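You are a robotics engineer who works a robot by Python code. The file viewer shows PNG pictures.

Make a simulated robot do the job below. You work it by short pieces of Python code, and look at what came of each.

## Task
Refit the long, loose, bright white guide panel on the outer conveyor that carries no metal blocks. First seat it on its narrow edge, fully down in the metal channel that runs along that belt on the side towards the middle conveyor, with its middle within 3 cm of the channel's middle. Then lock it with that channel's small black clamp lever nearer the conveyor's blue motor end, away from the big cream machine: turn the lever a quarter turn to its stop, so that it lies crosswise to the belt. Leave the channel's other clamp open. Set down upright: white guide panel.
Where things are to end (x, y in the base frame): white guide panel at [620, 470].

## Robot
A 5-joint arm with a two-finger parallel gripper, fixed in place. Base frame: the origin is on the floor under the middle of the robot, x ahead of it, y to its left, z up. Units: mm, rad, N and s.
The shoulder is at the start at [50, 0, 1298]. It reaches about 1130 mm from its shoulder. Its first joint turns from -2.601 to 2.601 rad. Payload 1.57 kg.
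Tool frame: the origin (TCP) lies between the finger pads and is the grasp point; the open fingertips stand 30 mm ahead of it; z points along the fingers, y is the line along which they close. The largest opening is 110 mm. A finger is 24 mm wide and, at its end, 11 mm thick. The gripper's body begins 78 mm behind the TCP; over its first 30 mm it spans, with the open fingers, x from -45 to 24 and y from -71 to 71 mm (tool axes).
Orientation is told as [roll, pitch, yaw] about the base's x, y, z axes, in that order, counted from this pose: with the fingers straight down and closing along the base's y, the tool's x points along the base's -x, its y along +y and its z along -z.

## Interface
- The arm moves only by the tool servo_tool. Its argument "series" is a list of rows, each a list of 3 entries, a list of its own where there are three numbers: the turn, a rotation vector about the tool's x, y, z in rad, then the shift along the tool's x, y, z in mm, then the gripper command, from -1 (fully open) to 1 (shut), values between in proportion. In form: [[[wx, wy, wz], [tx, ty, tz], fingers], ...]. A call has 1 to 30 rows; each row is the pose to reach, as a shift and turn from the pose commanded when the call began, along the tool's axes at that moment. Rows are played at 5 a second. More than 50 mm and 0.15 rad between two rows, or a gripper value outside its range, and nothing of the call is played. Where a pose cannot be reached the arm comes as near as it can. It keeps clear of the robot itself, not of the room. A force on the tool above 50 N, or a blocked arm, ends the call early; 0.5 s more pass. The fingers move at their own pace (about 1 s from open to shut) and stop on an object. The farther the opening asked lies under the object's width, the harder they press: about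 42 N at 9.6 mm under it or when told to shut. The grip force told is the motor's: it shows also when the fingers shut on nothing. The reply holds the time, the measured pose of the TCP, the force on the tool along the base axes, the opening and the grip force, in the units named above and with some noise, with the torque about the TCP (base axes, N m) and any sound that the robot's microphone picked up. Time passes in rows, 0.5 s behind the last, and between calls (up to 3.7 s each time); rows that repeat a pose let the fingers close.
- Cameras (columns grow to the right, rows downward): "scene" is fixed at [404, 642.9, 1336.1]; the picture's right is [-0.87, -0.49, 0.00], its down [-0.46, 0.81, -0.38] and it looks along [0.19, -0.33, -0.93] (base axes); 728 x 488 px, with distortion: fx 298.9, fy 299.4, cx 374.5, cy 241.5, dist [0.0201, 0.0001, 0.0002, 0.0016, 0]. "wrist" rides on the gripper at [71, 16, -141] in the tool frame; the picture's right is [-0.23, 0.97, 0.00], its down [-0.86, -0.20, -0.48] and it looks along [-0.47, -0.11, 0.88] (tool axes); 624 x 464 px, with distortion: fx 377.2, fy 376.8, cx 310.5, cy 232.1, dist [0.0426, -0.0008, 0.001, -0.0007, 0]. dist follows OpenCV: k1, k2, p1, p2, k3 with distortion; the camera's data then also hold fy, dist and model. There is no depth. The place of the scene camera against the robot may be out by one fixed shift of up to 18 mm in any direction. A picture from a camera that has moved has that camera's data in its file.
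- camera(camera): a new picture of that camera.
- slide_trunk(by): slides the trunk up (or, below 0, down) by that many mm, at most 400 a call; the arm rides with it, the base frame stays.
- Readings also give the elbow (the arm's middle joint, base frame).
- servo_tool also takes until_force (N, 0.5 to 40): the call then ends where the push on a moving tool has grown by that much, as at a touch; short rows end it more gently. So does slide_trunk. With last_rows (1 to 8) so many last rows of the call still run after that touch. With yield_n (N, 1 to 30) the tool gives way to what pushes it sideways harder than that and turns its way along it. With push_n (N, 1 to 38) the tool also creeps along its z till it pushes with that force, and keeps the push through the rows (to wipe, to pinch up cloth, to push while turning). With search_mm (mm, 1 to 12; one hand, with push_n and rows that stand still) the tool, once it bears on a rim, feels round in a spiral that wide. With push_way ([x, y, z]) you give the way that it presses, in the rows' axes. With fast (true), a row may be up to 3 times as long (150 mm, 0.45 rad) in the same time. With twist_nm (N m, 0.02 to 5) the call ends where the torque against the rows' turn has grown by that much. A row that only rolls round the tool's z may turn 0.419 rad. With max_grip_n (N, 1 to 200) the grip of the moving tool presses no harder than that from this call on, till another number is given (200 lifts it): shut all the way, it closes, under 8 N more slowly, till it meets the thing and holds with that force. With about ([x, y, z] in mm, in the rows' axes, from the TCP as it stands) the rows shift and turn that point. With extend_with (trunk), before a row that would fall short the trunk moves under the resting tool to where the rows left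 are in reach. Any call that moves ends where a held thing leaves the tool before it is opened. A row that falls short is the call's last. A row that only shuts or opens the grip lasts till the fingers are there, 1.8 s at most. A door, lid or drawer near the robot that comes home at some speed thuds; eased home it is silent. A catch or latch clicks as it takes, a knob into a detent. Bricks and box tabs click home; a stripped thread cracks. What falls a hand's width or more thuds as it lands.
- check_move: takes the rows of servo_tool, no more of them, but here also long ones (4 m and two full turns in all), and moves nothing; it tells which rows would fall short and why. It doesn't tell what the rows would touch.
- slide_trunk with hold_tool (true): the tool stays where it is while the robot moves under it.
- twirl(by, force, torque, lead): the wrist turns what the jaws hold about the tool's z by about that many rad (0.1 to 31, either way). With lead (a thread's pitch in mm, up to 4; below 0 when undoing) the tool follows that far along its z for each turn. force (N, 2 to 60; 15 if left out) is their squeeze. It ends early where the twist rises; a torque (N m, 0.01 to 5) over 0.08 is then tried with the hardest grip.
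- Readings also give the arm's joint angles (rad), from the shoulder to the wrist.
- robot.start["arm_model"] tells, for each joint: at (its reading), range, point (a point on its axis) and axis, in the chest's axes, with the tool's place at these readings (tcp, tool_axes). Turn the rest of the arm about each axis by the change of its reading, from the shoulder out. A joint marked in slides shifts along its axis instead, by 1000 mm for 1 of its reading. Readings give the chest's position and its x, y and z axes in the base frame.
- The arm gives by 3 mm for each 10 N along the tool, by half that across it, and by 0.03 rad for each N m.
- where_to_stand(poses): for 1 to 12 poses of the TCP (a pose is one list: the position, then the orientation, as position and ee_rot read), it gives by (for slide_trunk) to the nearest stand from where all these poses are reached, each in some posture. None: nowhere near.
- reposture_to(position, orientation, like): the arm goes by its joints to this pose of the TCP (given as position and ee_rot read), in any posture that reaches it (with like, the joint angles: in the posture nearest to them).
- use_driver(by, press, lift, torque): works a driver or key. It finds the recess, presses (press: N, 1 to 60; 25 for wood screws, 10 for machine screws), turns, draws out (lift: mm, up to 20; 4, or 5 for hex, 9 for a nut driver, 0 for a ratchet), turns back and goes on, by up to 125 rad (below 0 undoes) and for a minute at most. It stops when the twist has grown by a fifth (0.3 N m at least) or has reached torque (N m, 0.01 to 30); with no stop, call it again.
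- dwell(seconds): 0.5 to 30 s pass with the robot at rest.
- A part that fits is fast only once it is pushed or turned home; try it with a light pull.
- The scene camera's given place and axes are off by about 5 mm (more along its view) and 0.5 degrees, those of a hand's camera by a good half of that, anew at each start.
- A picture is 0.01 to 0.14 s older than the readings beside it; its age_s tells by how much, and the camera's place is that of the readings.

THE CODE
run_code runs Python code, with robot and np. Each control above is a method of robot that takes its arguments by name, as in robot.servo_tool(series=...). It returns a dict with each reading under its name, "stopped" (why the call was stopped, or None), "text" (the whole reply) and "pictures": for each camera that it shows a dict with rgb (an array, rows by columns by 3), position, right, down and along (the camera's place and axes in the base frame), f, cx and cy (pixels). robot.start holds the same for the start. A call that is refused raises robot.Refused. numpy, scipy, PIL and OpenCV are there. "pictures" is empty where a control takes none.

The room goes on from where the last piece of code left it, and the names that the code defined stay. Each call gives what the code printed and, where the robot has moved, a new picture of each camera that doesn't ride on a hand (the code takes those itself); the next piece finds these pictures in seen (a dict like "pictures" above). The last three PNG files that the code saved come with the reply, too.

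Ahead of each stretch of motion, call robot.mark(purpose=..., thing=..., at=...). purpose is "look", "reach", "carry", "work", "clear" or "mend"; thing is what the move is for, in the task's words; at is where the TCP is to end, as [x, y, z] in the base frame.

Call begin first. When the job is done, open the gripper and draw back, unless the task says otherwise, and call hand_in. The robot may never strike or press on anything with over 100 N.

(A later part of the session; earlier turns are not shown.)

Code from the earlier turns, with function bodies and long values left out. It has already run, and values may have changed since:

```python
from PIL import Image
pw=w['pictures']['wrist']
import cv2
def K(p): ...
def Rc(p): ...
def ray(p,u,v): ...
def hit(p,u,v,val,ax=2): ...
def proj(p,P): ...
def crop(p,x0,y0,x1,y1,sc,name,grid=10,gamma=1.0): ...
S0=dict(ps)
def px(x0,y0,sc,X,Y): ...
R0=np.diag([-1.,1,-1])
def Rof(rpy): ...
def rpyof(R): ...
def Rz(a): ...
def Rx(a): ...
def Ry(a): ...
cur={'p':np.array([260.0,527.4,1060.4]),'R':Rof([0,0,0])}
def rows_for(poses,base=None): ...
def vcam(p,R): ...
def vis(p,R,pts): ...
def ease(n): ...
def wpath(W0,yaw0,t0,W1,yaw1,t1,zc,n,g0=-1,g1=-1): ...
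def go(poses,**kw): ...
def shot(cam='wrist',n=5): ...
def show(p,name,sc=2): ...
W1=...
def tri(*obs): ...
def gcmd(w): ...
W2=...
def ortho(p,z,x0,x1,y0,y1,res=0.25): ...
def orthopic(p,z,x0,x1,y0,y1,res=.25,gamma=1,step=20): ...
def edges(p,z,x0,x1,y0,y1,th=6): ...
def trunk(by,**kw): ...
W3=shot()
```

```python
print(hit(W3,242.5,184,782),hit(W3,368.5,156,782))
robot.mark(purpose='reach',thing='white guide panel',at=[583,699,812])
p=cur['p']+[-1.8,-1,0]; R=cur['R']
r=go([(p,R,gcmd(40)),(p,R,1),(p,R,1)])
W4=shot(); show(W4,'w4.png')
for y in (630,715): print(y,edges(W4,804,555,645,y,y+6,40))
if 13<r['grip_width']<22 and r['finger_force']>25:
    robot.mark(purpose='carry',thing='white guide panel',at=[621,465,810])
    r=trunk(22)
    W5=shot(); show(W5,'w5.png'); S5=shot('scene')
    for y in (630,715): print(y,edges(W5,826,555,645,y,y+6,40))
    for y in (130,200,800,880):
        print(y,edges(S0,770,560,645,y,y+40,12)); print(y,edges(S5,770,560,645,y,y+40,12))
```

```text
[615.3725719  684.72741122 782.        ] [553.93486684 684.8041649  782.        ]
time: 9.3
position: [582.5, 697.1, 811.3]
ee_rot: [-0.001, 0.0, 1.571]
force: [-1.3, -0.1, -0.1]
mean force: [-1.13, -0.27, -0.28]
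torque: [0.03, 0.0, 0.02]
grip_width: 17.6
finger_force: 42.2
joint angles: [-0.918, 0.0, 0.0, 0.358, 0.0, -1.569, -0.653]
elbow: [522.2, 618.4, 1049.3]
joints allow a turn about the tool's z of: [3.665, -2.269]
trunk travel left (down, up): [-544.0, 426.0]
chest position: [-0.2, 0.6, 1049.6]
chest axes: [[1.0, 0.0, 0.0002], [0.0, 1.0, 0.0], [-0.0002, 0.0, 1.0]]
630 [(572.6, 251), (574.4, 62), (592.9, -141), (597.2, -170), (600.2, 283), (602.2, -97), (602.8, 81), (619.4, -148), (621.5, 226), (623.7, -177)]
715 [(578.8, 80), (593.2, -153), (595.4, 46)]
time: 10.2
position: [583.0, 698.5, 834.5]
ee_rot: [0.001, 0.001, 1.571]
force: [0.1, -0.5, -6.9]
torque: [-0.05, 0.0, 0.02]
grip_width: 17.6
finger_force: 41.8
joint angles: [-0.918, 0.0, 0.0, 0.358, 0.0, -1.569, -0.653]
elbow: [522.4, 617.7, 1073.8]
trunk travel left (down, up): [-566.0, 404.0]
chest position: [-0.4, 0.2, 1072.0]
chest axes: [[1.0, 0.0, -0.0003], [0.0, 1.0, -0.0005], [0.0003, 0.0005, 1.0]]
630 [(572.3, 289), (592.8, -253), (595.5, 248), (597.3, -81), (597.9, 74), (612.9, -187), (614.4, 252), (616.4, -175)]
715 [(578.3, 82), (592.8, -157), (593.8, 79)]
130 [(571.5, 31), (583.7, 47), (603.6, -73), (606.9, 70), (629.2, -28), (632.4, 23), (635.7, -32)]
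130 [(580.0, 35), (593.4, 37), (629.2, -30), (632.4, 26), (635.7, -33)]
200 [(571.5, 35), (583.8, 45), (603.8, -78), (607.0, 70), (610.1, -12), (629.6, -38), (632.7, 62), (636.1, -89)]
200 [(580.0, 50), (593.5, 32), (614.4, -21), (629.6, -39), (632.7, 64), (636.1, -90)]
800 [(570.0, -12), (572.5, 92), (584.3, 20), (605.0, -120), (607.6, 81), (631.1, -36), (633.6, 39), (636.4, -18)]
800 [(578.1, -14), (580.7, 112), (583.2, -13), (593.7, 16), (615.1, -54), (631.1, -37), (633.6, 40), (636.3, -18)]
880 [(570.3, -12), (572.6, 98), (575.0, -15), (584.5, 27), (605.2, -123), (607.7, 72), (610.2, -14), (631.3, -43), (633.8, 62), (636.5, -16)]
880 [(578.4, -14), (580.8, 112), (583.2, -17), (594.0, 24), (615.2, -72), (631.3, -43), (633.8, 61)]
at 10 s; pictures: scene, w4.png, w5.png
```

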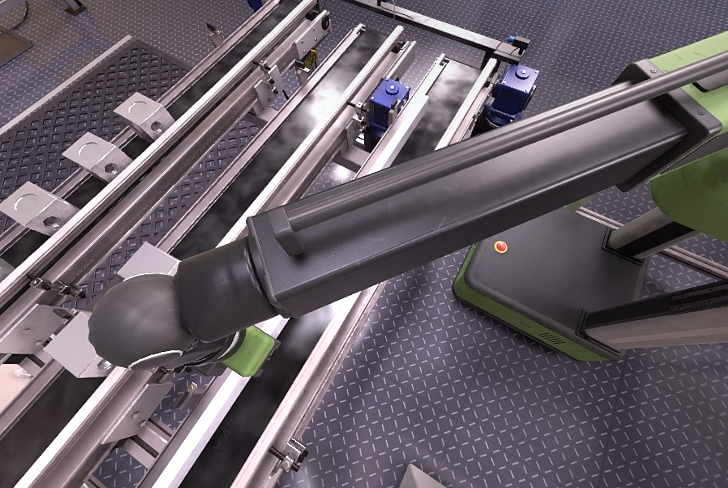

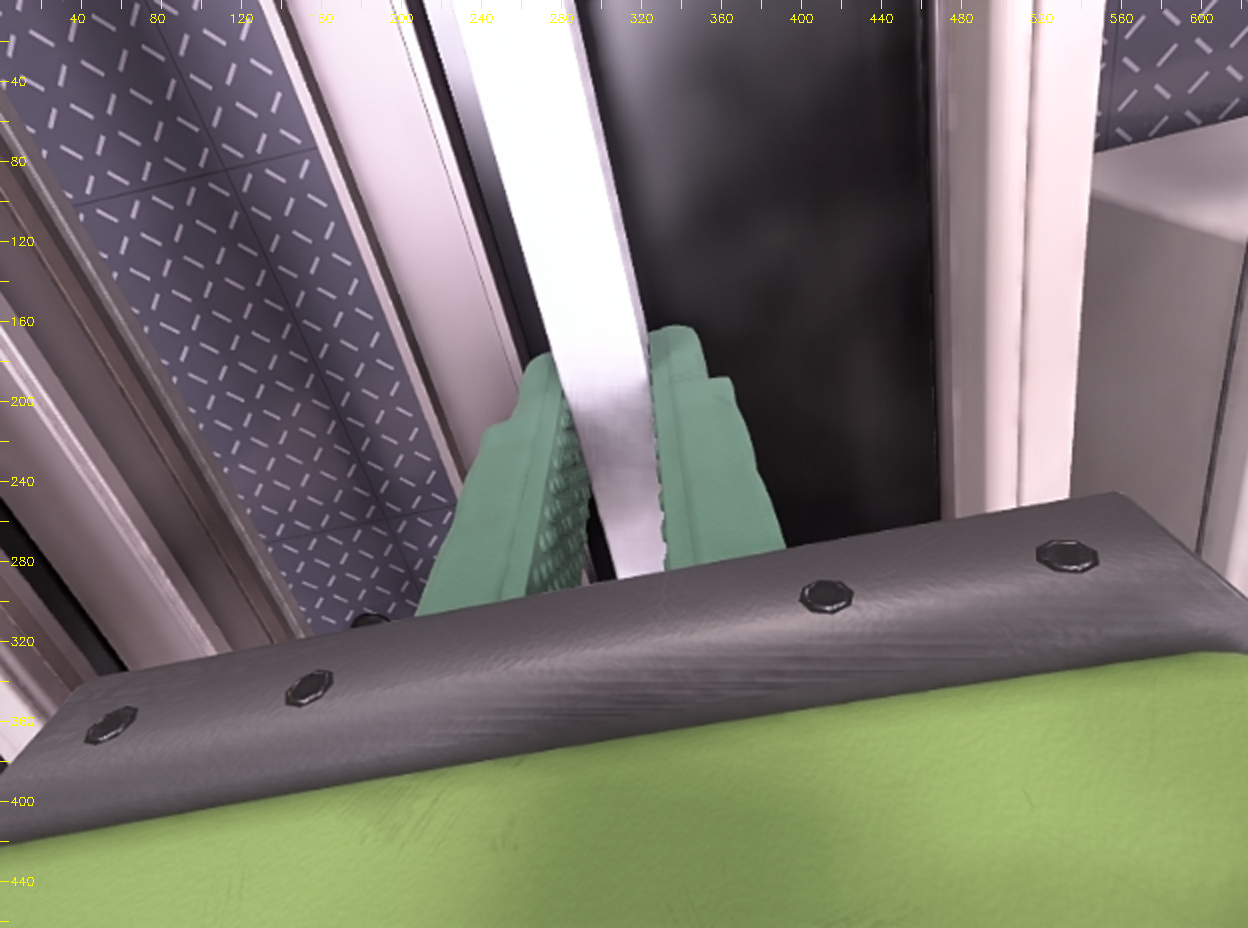

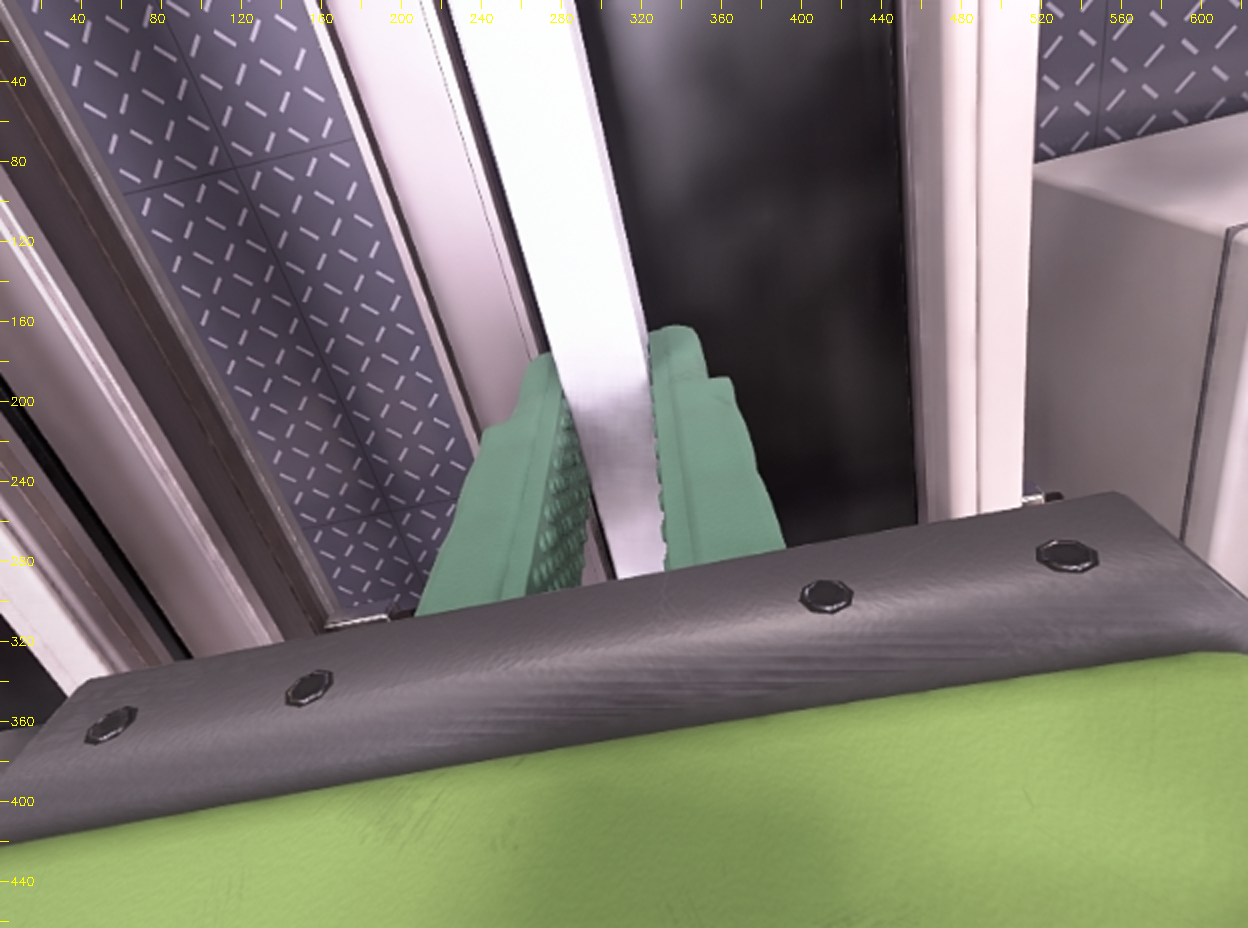

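```python
def ss(t): t=np.clip(t,0,1); return 3*t*t-2*t**3
p0=cur['p'].copy(); R=cur['R']; print(p0)
path=[]
for i in range(1,23):
    path.append((p0+[6*ss(i/16)+31.3*ss((i-13)/9),-237*ss(i/16),0],R,1))
print([ (q[0]-p0).round(0)[:2].tolist() for q in path])
c=robot.check_move(series=rows_for(path)); print(c['text'])
if 'every row' in c['text']:
    r=go(path)
    W6=shot(); show(W6,'w6.png'); S6=shot('scene'); print(W6['position'])
    for y in (395,420,480): print(y,edges(W6,826,595,655,y,y+6,30)); print(y,edges(W6,770,595,655,y,y+6,30))
    for y in (-150,-50,50,600,700,800,880):
        print(y,edges(S6,770,590,680,y,y+40,12))
    Image.fromarray(np.hstack([orthopic(S6,826,520,700,-200,220,.4,1.3),orthopic(S6,826,520,700,540,960,.4,1.3)])).save('a.png')
```

```text
[583.2 699.  833.4]
[[0.0, -3.0], [0.0, -10.0], [1.0, -22.0], [1.0, -37.0], [1.0, -55.0], [2.0, -75.0], [2.0, -96.0], [3.0, -118.0], [4.0, -141.0], [4.0, -162.0], [5.0, -182.0], [5.0, -200.0], [5.0, -215.0], [7.0, -227.0], [10.0, -234.0], [14.0, -237.0], [19.0, -237.0], [24.0, -237.0], [29.0, -237.0], [33.0, -237.0], [36.0, -237.0], [37.0, -237.0]]
every row is in reach
time: 15.0
position: [621.5, 459.8, 834.9]
ee_rot: [0.001, 0.001, 1.571]
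force: [0.6, 0.2, -8.7]
torque: [-0.05, -0.03, 0.03]
grip_width: 17.6
finger_force: 42.1
joint angles: [-0.679, 0.0, 0.0, 0.213, 0.0, -1.571, -0.89]
elbow: [540.0, 398.7, 1072.7]
joints allow a turn about the tool's z of: [3.84, -2.094]
trunk travel left (down, up): [-566.0, 404.0]
chest position: [-0.3, 0.1, 1072.0]
chest axes: [[1.0, 0.0, -0.0004], [0.0, 1.0, -0.0004], [0.0004, 0.0004, 1.0]]
[603.7 388.1 976.5]
395 [(603.8, -151), (604.4, 114), (605.4, 145), (607.3, -160), (610.1, 231), (611.8, 65), (630.4, -234)]
395 [(603.9, -151), (604.7, 107), (605.3, -39), (605.9, 139), (608.6, -134), (612.5, 182), (614.8, 55), (640.4, -203)]
420 [(604.4, 102), (605.4, 124), (607.4, -126), (610.1, 213), (611.9, 56), (630.5, -239), (648.8, -37), (651.6, 35)]
420 [(603.9, -39), (604.7, 93), (606.0, 114), (608.7, -118), (612.5, 186), (614.9, 50), (640.5, -186)]
480 [(616.1, 75), (630.5, -132)]
480 [(616.5, 30), (640.0, -43)]
-150 []
-50 []
50 []
600 [(607.3, 54), (610.2, -42), (620.0, 57), (636.0, 18), (657.4, -80), (660.2, 12)]
700 [(607.4, 41), (610.3, -37), (620.2, 75), (636.0, 16), (657.5, -93), (660.1, 13)]
800 [(603.8, 24), (607.7, 33), (610.5, -27), (620.3, 75), (622.8, -13), (636.2, 19), (657.7, -94), (660.2, 13), (662.6, -12)]
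880 [(604.0, 21), (607.9, 36), (610.8, -30), (620.5, 81), (622.9, -14), (636.2, 18), (657.8, -90), (660.0, 14)]
at 15 s; pictures: scene, w6.png, a.png
```

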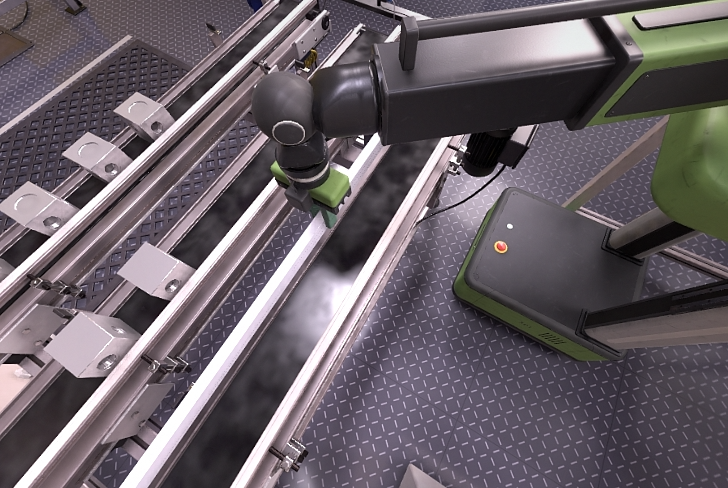

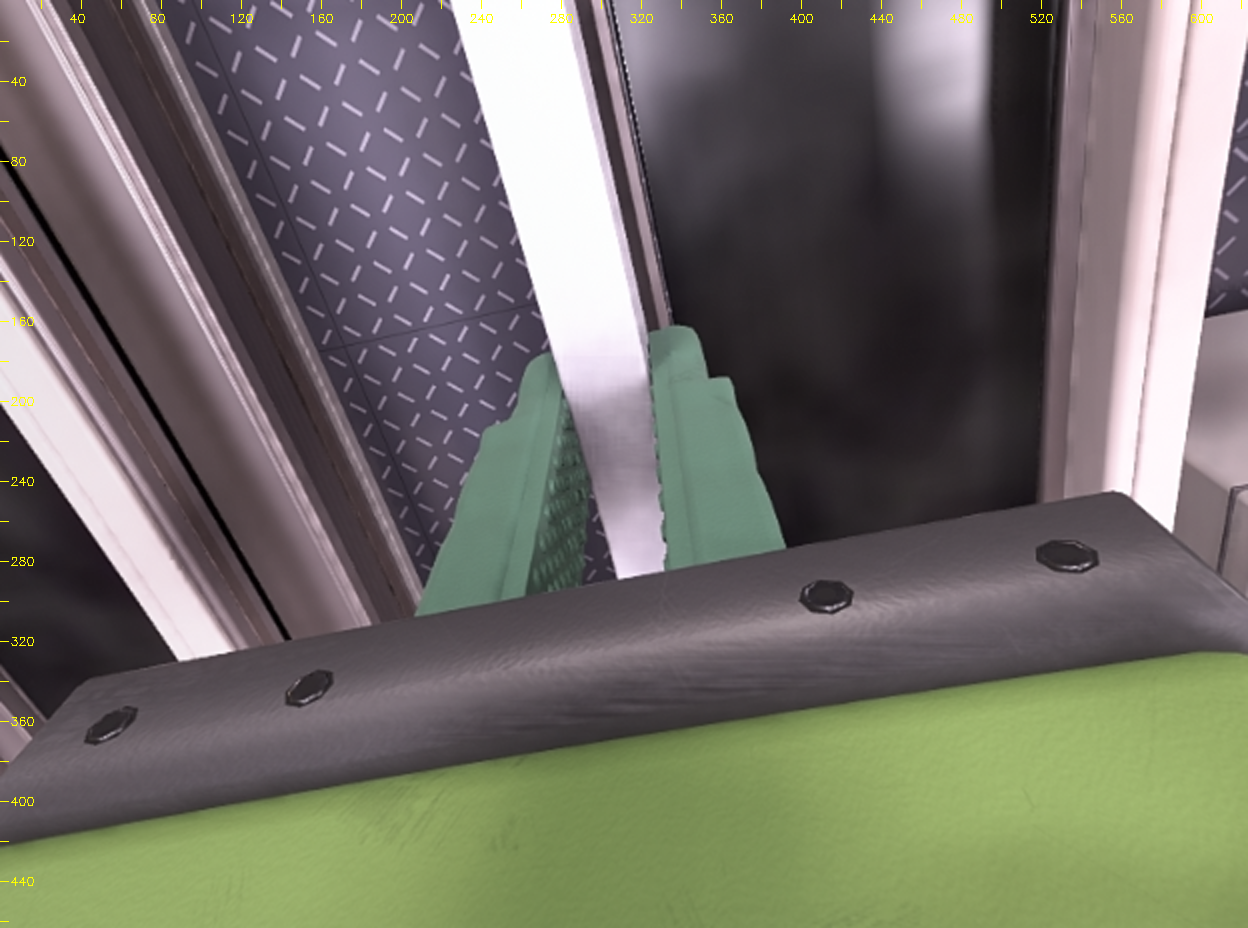

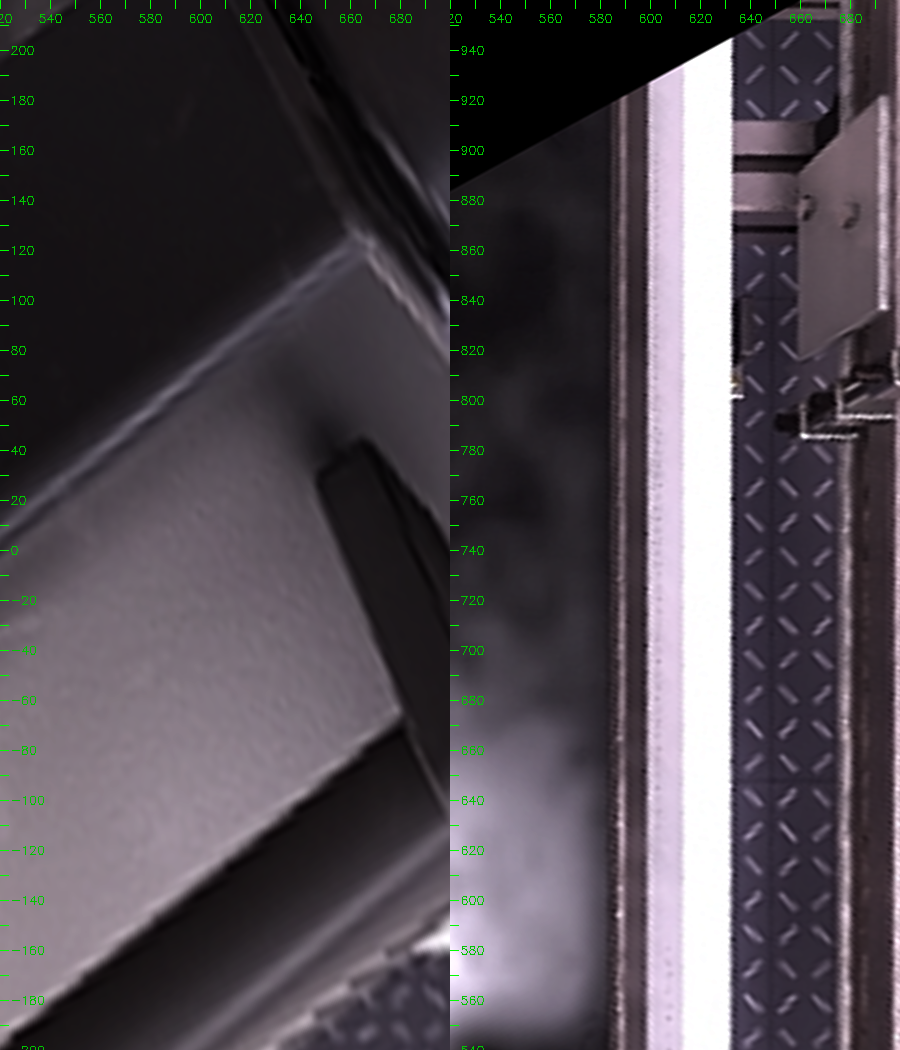

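```python
robot.mark(purpose='carry',thing='white guide panel',at=[621,461,808])
r=trunk(-33,until_force=10)
W7=shot(); show(W7,'w7.png'); S7=shot('scene'); print(W7['position'])
zt=r['position'][2]-7.8
for y in (395,420): print(y,edges(W7,zt,595,655,y,y+6,30)); print(y,edges(W7,770,595,655,y,y+6,30))
for y in (260,300,520,600,700,800,880):
    print(y,edges(S7,770,590,680,y,y+40,12))
```

```text
time: 17.3
position: [619.6, 460.9, 813.4]
ee_rot: [-0.002, -0.001, 1.569]
force: [0.2, -0.9, -7.1]
torque: [-0.08, -0.01, -0.04]
grip_width: 17.6
finger_force: 42.3
joint angles: [-0.681, 0.0, 0.0, 0.213, -0.002, -1.571, -0.89]
elbow: [540.8, 398.8, 1050.2]
trunk travel left (down, up): [-545.0, 425.0]
chest position: [0.4, -0.4, 1051.6]
chest axes: [[1.0, 0.0, 0.0001], [0.0, 1.0, 0.0], [-0.0001, 0.0, 1.0]]
stopped: the force on the tool changed by as much as was asked; the commanded pose is now the measured one
[604.  389.1 955.6]
395 [(604.3, -189), (604.9, 107), (605.4, -38), (606.0, 250), (608.2, -203), (610.4, 210), (612.1, 75), (630.8, -237)]
395 [(604.4, -186), (605.2, 120), (605.7, -59), (606.4, 221), (609.2, -182), (611.9, 184), (614.0, 67), (637.2, -227)]
420 [(604.4, -37), (605.0, 96), (606.1, 174), (608.5, -137), (610.5, 207), (612.2, 63), (630.9, -230), (638.8, -31), (641.7, 37), (650.0, -38), (652.9, 42)]
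420 [(604.4, -47), (605.2, 106), (605.8, -34), (606.6, 172), (609.4, -144), (612.0, 178), (614.1, 60), (637.3, -215)]
260 [(606.8, 53), (609.8, -29), (612.5, 12), (626.6, 36), (646.9, -38)]
300 [(606.9, 36), (626.6, 32), (646.9, -44)]
520 [(607.1, 62), (609.9, -55), (612.5, 45), (626.7, 21), (647.2, -66)]
600 [(602.4, -20), (607.3, 76), (610.1, -71), (612.6, 49), (626.8, 25), (647.2, -72), (649.8, 13)]
700 [(607.5, 68), (610.2, -69), (612.6, 60), (627.0, 23), (647.4, -84), (649.9, 17)]
800 [(603.8, 25), (607.8, 52), (610.4, -52), (612.7, 57), (627.2, 29), (647.5, -88), (650.0, 18), (662.6, -15)]
880 [(604.0, 23), (607.9, 48), (610.6, -47), (612.8, 57), (627.2, 27), (647.8, -85), (649.9, 15)]
at 17 s; pictures: scene, w7.png
```

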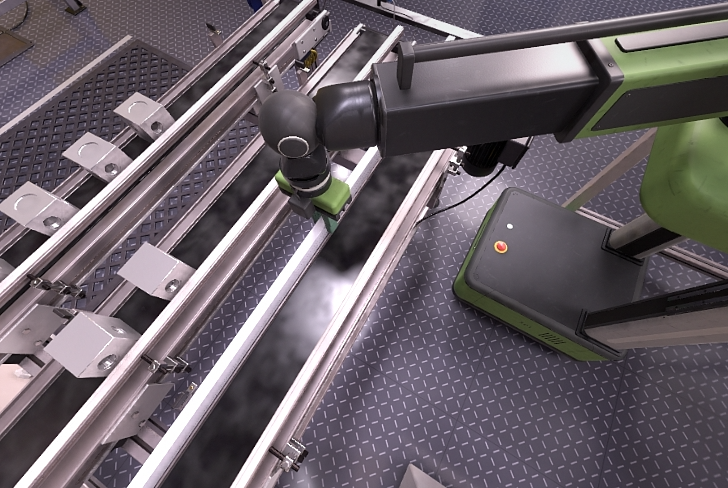

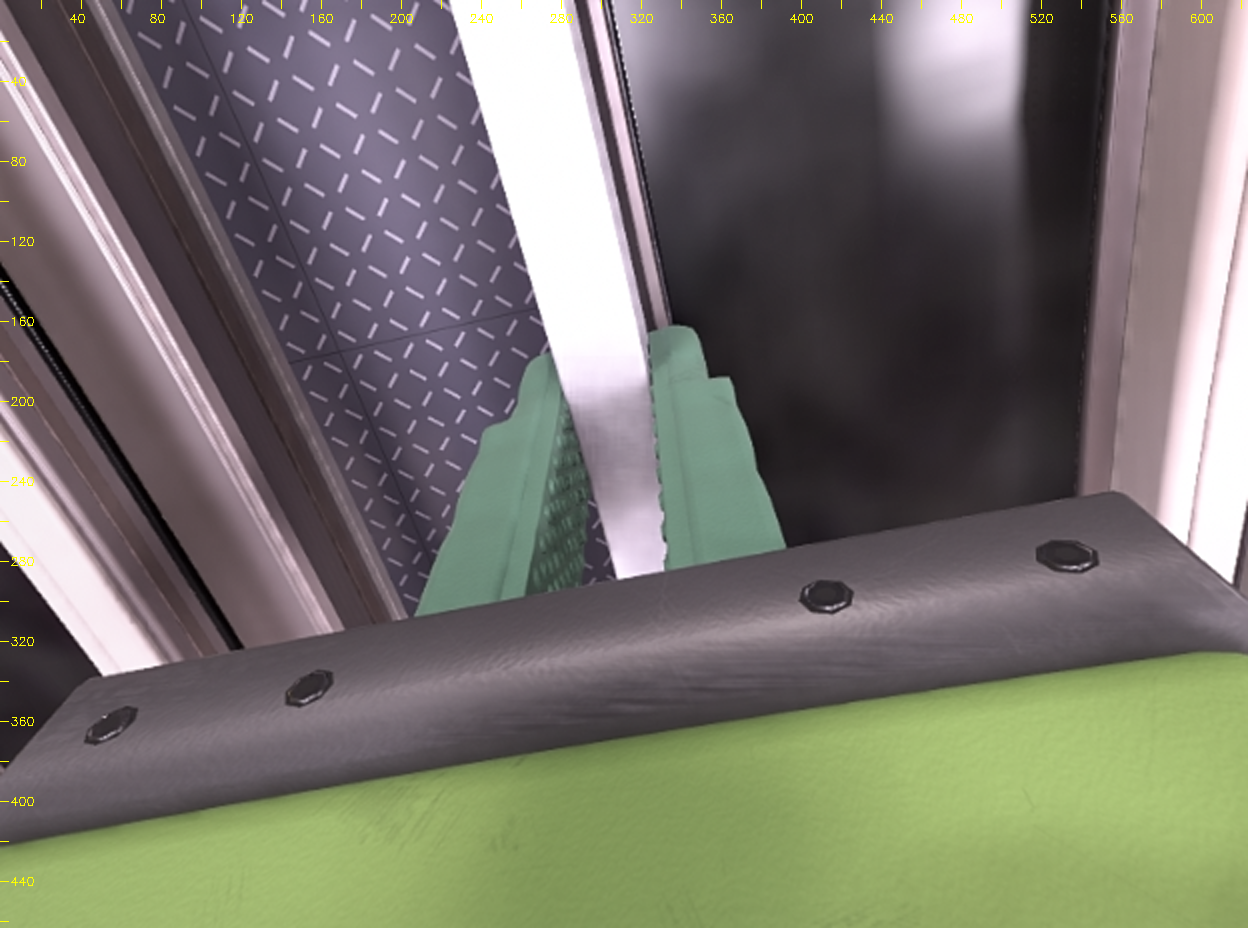

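```python
robot.mark(purpose='work',thing='white guide panel',at=[620,461,811])
r=trunk(-4)
W8=shot(); S8=shot('scene'); print(W8['position'])
zt=r['position'][2]-7.8
for y in (395,420): print(y,edges(W8,zt,595,655,y,y+6,30))
for y in (260,300,520,600,700,800,880):
    print(y,edges(S8,770,590,680,y,y+40,12))
crop(S8,130,330,330,488,6,'b.png')
```

```text
time: 17.9
position: [621.1, 462.7, 809.8]
ee_rot: [-0.003, -0.006, 1.571]
force: [2.0, 2.1, 8.9]
torque: [0.1, 0.05, 0.07]
grip_width: 17.6
finger_force: 41.7
joint angles: [-0.679, 0.0, 0.0, 0.213, 0.002, -1.567, -0.89]
elbow: [542.3, 395.1, 1048.0]
trunk travel left (down, up): [-541.0, 429.0]
chest position: [-1.4, -1.5, 1047.8]
chest axes: [[1.0, 0.0, 0.0005], [0.0, 1.0, 0.0002], [-0.0005, -0.0002, 1.0]]
[604.3 389.2 952.6]
395 [(604.8, -199), (605.4, 102), (605.9, -43), (606.5, 257), (608.8, -210), (610.8, 188), (612.5, 74), (631.4, -237)]
420 [(604.8, -41), (605.4, 79), (606.5, 185), (608.9, -133), (610.9, 185), (612.6, 68), (631.5, -231), (642.2, 32), (650.6, -35), (653.5, 35)]
260 [(606.8, 47), (610.0, -18), (624.8, 35), (645.0, -38)]
300 [(606.9, 35), (624.9, 33), (645.1, -46), (648.5, 12)]
520 [(607.0, 52), (609.6, -17), (625.2, 20), (645.6, -68), (648.5, 15)]
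600 [(602.4, -19), (607.2, 64), (609.9, -32), (625.5, 25), (645.8, -75), (648.6, 19)]
700 [(607.4, 53), (609.9, -27), (612.1, 22), (625.6, 26), (646.0, -87), (648.7, 18)]
800 [(603.8, 24), (607.7, 44), (609.9, -21), (612.0, 23), (625.9, 28), (646.3, -91), (648.8, 22), (662.6, -15)]
880 [(604.0, 23), (607.9, 44), (610.1, -22), (612.1, 29), (615.8, 12), (626.0, 27), (646.5, -84), (648.8, 16)]
at 18 s; pictures: scene, b.png
```

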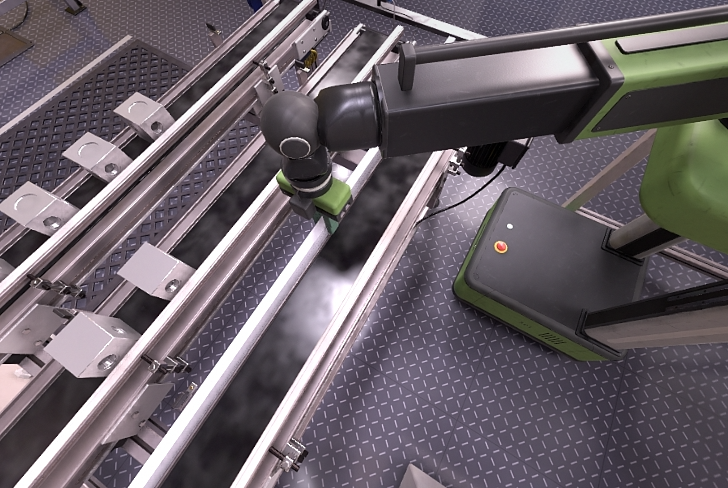

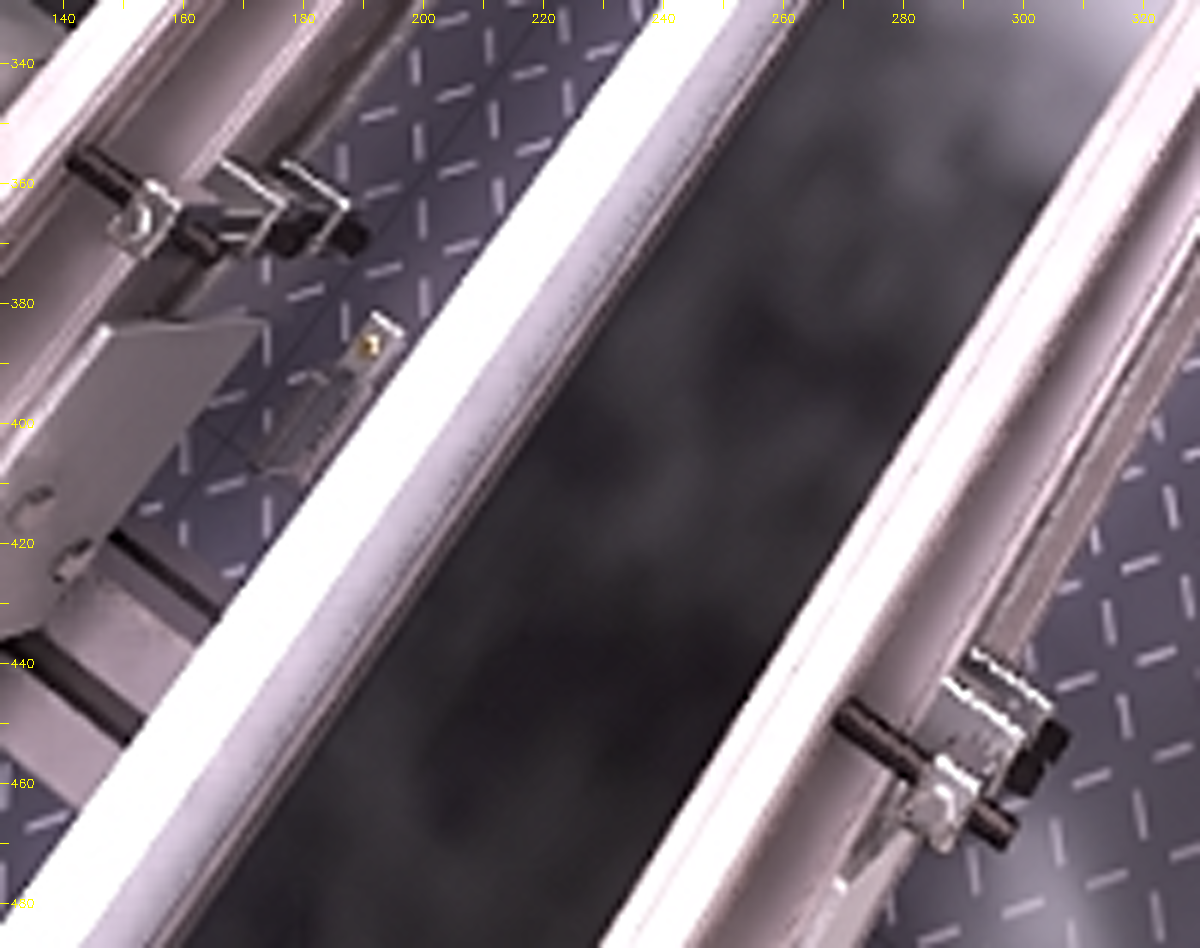

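```python
cur['p']=np.array([620.5,461.3,809.6]); cur['R']=Rz(np.pi/2)@R0
robot.mark(purpose='clear',thing='white guide panel',at=[620,461,890])
r=go([(cur['p'],cur['R'],gcmd(40))])
r=trunk(80)
S9=shot('scene'); W9=shot()
for y in (260,300,520,600,700,800,880):
    print(y,edges(S9,770,590,680,y,y+40,12))
p0=cur['p'].copy(); p1_=np.array([637,137,p0[2]])
path=[(p0+(p1_-p0)*a,cur['R'],gcmd(40)) for a in ease(10)]
c=robot.check_move(series=rows_for(path)); print(c['text'])
if 'every row' in c['text']:
    robot.mark(purpose='reach',thing='black clamp lever',at=[637,137,845])
    r=go(path)
    W10=shot(); show(W10,'w10.png'); S10=shot('scene'); print(W10['position'])
```

```text
time: 19.1
position: [621.4, 463.0, 809.9]
ee_rot: [-0.003, -0.003, 1.57]
force: [-0.7, 0.2, -1.0]
mean force: [-0.11, 0.16, -2.83]
torque: [0.01, -0.01, 0.01]
grip_width: 40.0
finger_force: 0.1
joint angles: [-0.681, 0.0, 0.0, 0.213, 0.002, -1.569, -0.89]
elbow: [542.2, 397.4, 1050.8]
joints allow a turn about the tool's z of: [3.84, -2.094]
trunk travel left (down, up): [-544.0, 426.0]
chest position: [0.0, -0.2, 1048.8]
chest axes: [[1.0, 0.0, 0.0], [0.0, 1.0, -0.0001], [0.0, 0.0001, 1.0]]
time: 20.6
position: [620.3, 462.1, 891.3]
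ee_rot: [-0.003, -0.003, 1.57]
force: [0.9, -0.7, -0.6]
torque: [0.0, -0.02, 0.03]
grip_width: 40.0
finger_force: 0.0
joint angles: [-0.681, 0.0, 0.0, 0.213, 0.002, -1.569, -0.89]
elbow: [540.7, 399.3, 1128.1]
trunk travel left (down, up): [-624.0, 346.0]
chest position: [-0.5, -0.0, 1127.0]
chest axes: [[1.0, 0.0, 0.0001], [0.0, 1.0, 0.0], [-0.0001, 0.0, 1.0]]
260 [(606.8, 49), (609.8, -20), (625.3, 34), (645.5, -38)]
300 [(606.9, 35), (625.4, 31), (645.6, -47), (649.0, 15), (652.9, -29), (668.8, 13)]
520 [(607.0, 57), (609.6, -26), (612.1, 19), (625.5, 19), (646.0, -66), (648.9, 14)]
600 [(602.3, -17), (607.3, 72), (609.9, -43), (612.3, 18), (625.8, 22), (646.2, -74), (648.9, 18)]
700 [(607.5, 59), (609.9, -37), (612.2, 31), (626.0, 24), (646.4, -86), (649.0, 19)]
800 [(603.8, 23), (607.7, 50), (610.0, -31), (612.1, 34), (626.3, 28), (646.6, -92), (649.1, 22), (662.6, -14)]
880 [(604.0, 21), (607.8, 42), (610.2, -27), (612.3, 39), (626.5, 33), (646.8, -86), (649.1, 16)]
every row is in reach
time: 23.1
position: [638.0, 137.5, 890.5]
ee_rot: [-0.003, -0.005, 1.57]
force: [0.1, 0.3, -0.3]
torque: [0.0, 0.02, -0.02]
grip_width: 40.0
finger_force: 0.1
joint angles: [-0.229, 0.0, 0.0, 0.084, 0.003, -1.569, -1.342]
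elbow: [542.8, 113.3, 1126.8]
joints allow a turn about the tool's z of: [4.363, -1.571]
trunk travel left (down, up): [-624.0, 346.0]
chest position: [-0.5, -0.3, 1129.1]
chest axes: [[1.0, 0.0, 0.0001], [0.0, 1.0, 0.0], [-0.0001, 0.0, 1.0]]
[ 621.2   64.9 1033. ]
at 23 s; pictures: scene, w10.png
```

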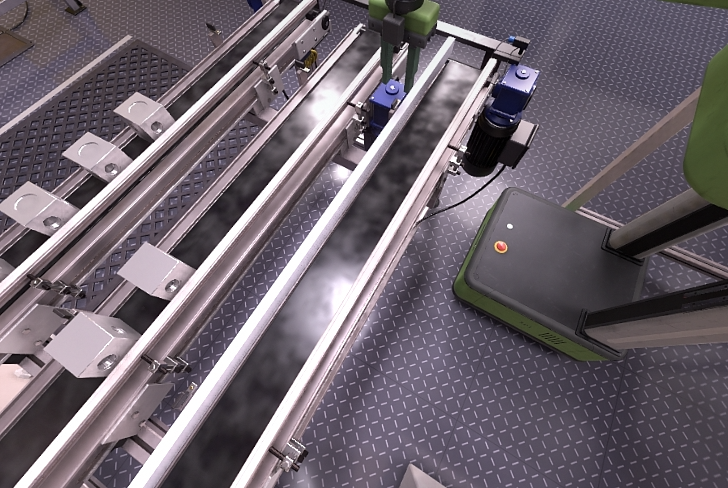

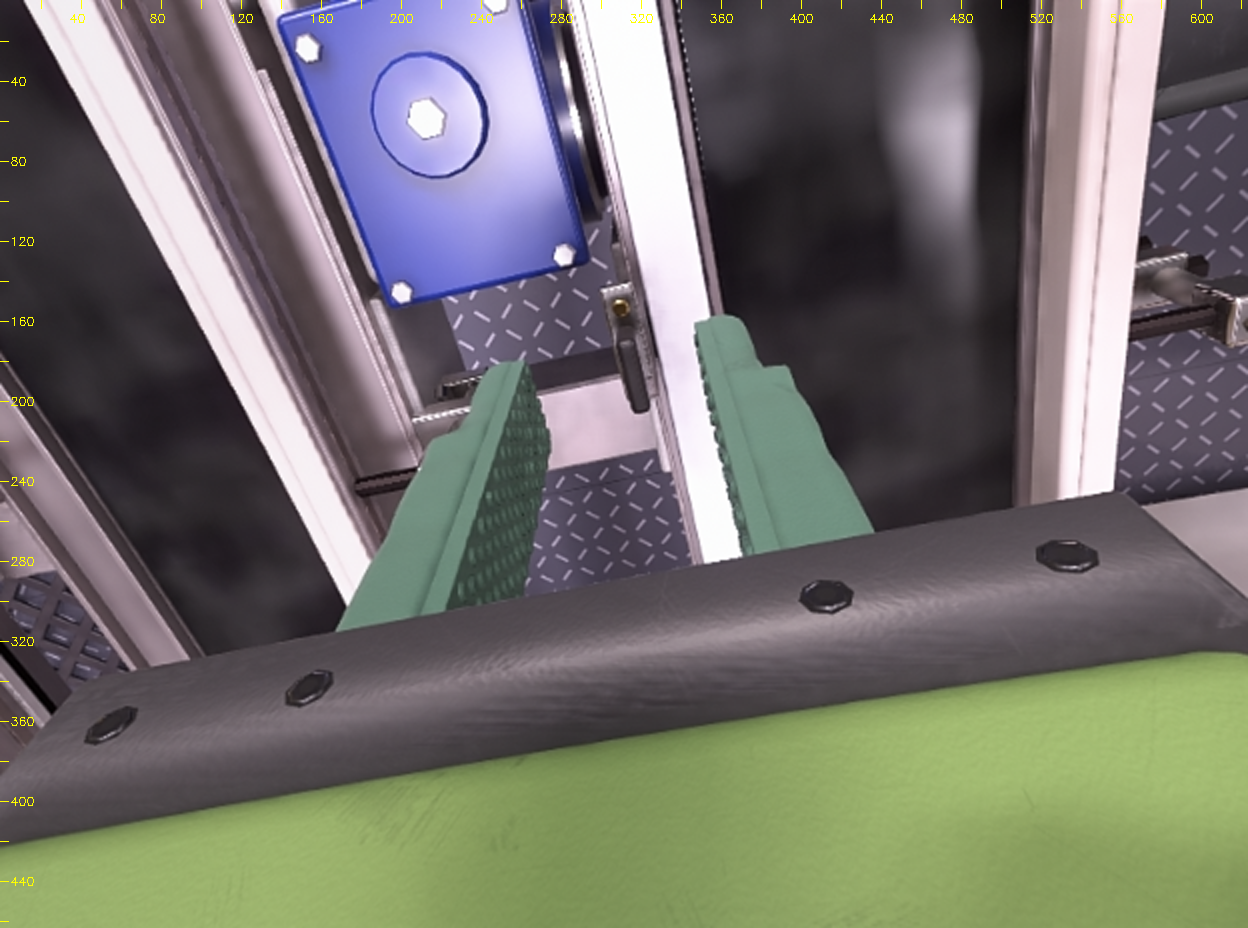

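```python
crop(W10,275,110,355,220,10,'a.png',gamma=.7)
Image.fromarray(np.hstack([orthopic(W10,810,605,665,100,190,.1,.7,10),orthopic(W2,810,605,665,770,860,.1,.7,10)])).save('b.png')
Image.fromarray(np.hstack([orthopic(S10,804,560,700,-200,200,.4,1.3),orthopic(W2,810,800,900,770,870,.1,.7,10)])).save('c.png')
for y in (-140,-90,-40,20,60,200,260,400,520,700,880):
    print(y,edges(S10,770,595,655,y,y+40,12))
print('far handle top corner',tri((W2,px(260,180,10,270,415)),(W1,px(190,120,10,345,550))))
print('far tongue tip',tri((W2,px(260,180,10,252,264)),(W1,px(190,120,10,240,436))))
print('far handle end top',tri((W2,px(260,180,10,318,583)),(W1,px(190,120,10,473,632))))
print('blue bolt',tri((W10,px(0,0,2,426,119)),(S0,px(340,30,6,313,344))))
print('blue bolt c',tri((W10,px(0,0,2,401,293)),(S0,px(340,30,6,195,407))))
```

```text
-140 [(602.0, -19), (610.0, 19), (624.4, 30), (644.4, -37)]
-90 [(601.3, -17), (606.1, 52), (609.7, -31), (624.7, 36), (644.7, -33)]
-40 [(606.3, 63), (610.0, -41), (624.8, 43), (644.7, -26)]
20 [(606.4, 33), (625.0, 35), (645.3, -65), (649.5, 25)]
60 [(606.3, 40), (609.5, -13), (625.0, 30), (645.1, -71), (649.8, 60), (653.9, -32)]
200 [(606.6, 46), (609.8, -19), (625.3, 33), (645.5, -86)]
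260 [(606.8, 47), (609.8, -19), (625.3, 33), (645.4, -36)]
400 [(603.0, 12), (606.7, 27), (611.4, 22), (625.3, 18), (645.8, -70), (648.8, 12)]
520 [(607.0, 65), (609.7, -32), (612.2, 18), (625.5, 19), (646.0, -65), (648.9, 14)]
700 [(603.7, 12), (607.5, 59), (609.9, -38), (612.2, 32), (625.9, 20), (646.5, -87), (649.1, 19)]
880 [(604.0, 24), (607.9, 47), (610.2, -31), (612.3, 40), (626.3, 25), (646.9, -73), (649.1, 15)]
far handle top corner (array([638.8, 811.3, 819.6]), [[0.4, 0.4], [-0.5, -0.1]])
far tongue tip (array([638. , 797. , 808.7]), [[0.2, 0.2], [-0.3, -0.1]])
far handle end top (array([638.9, 832.6, 821.1]), [[0.1, 0.1], [-0.2, -0.1]])
blue bolt (array([679.7,  69.9, 793.2]), [[0.4, -0.2], [-0.1, -0.0]])
blue bolt c (array([708.2, 117.3, 786.4]), [[-0.3, 0.1], [0.1, 0.0]])
at 23 s; pictures: a.png, b.png, c.png
```

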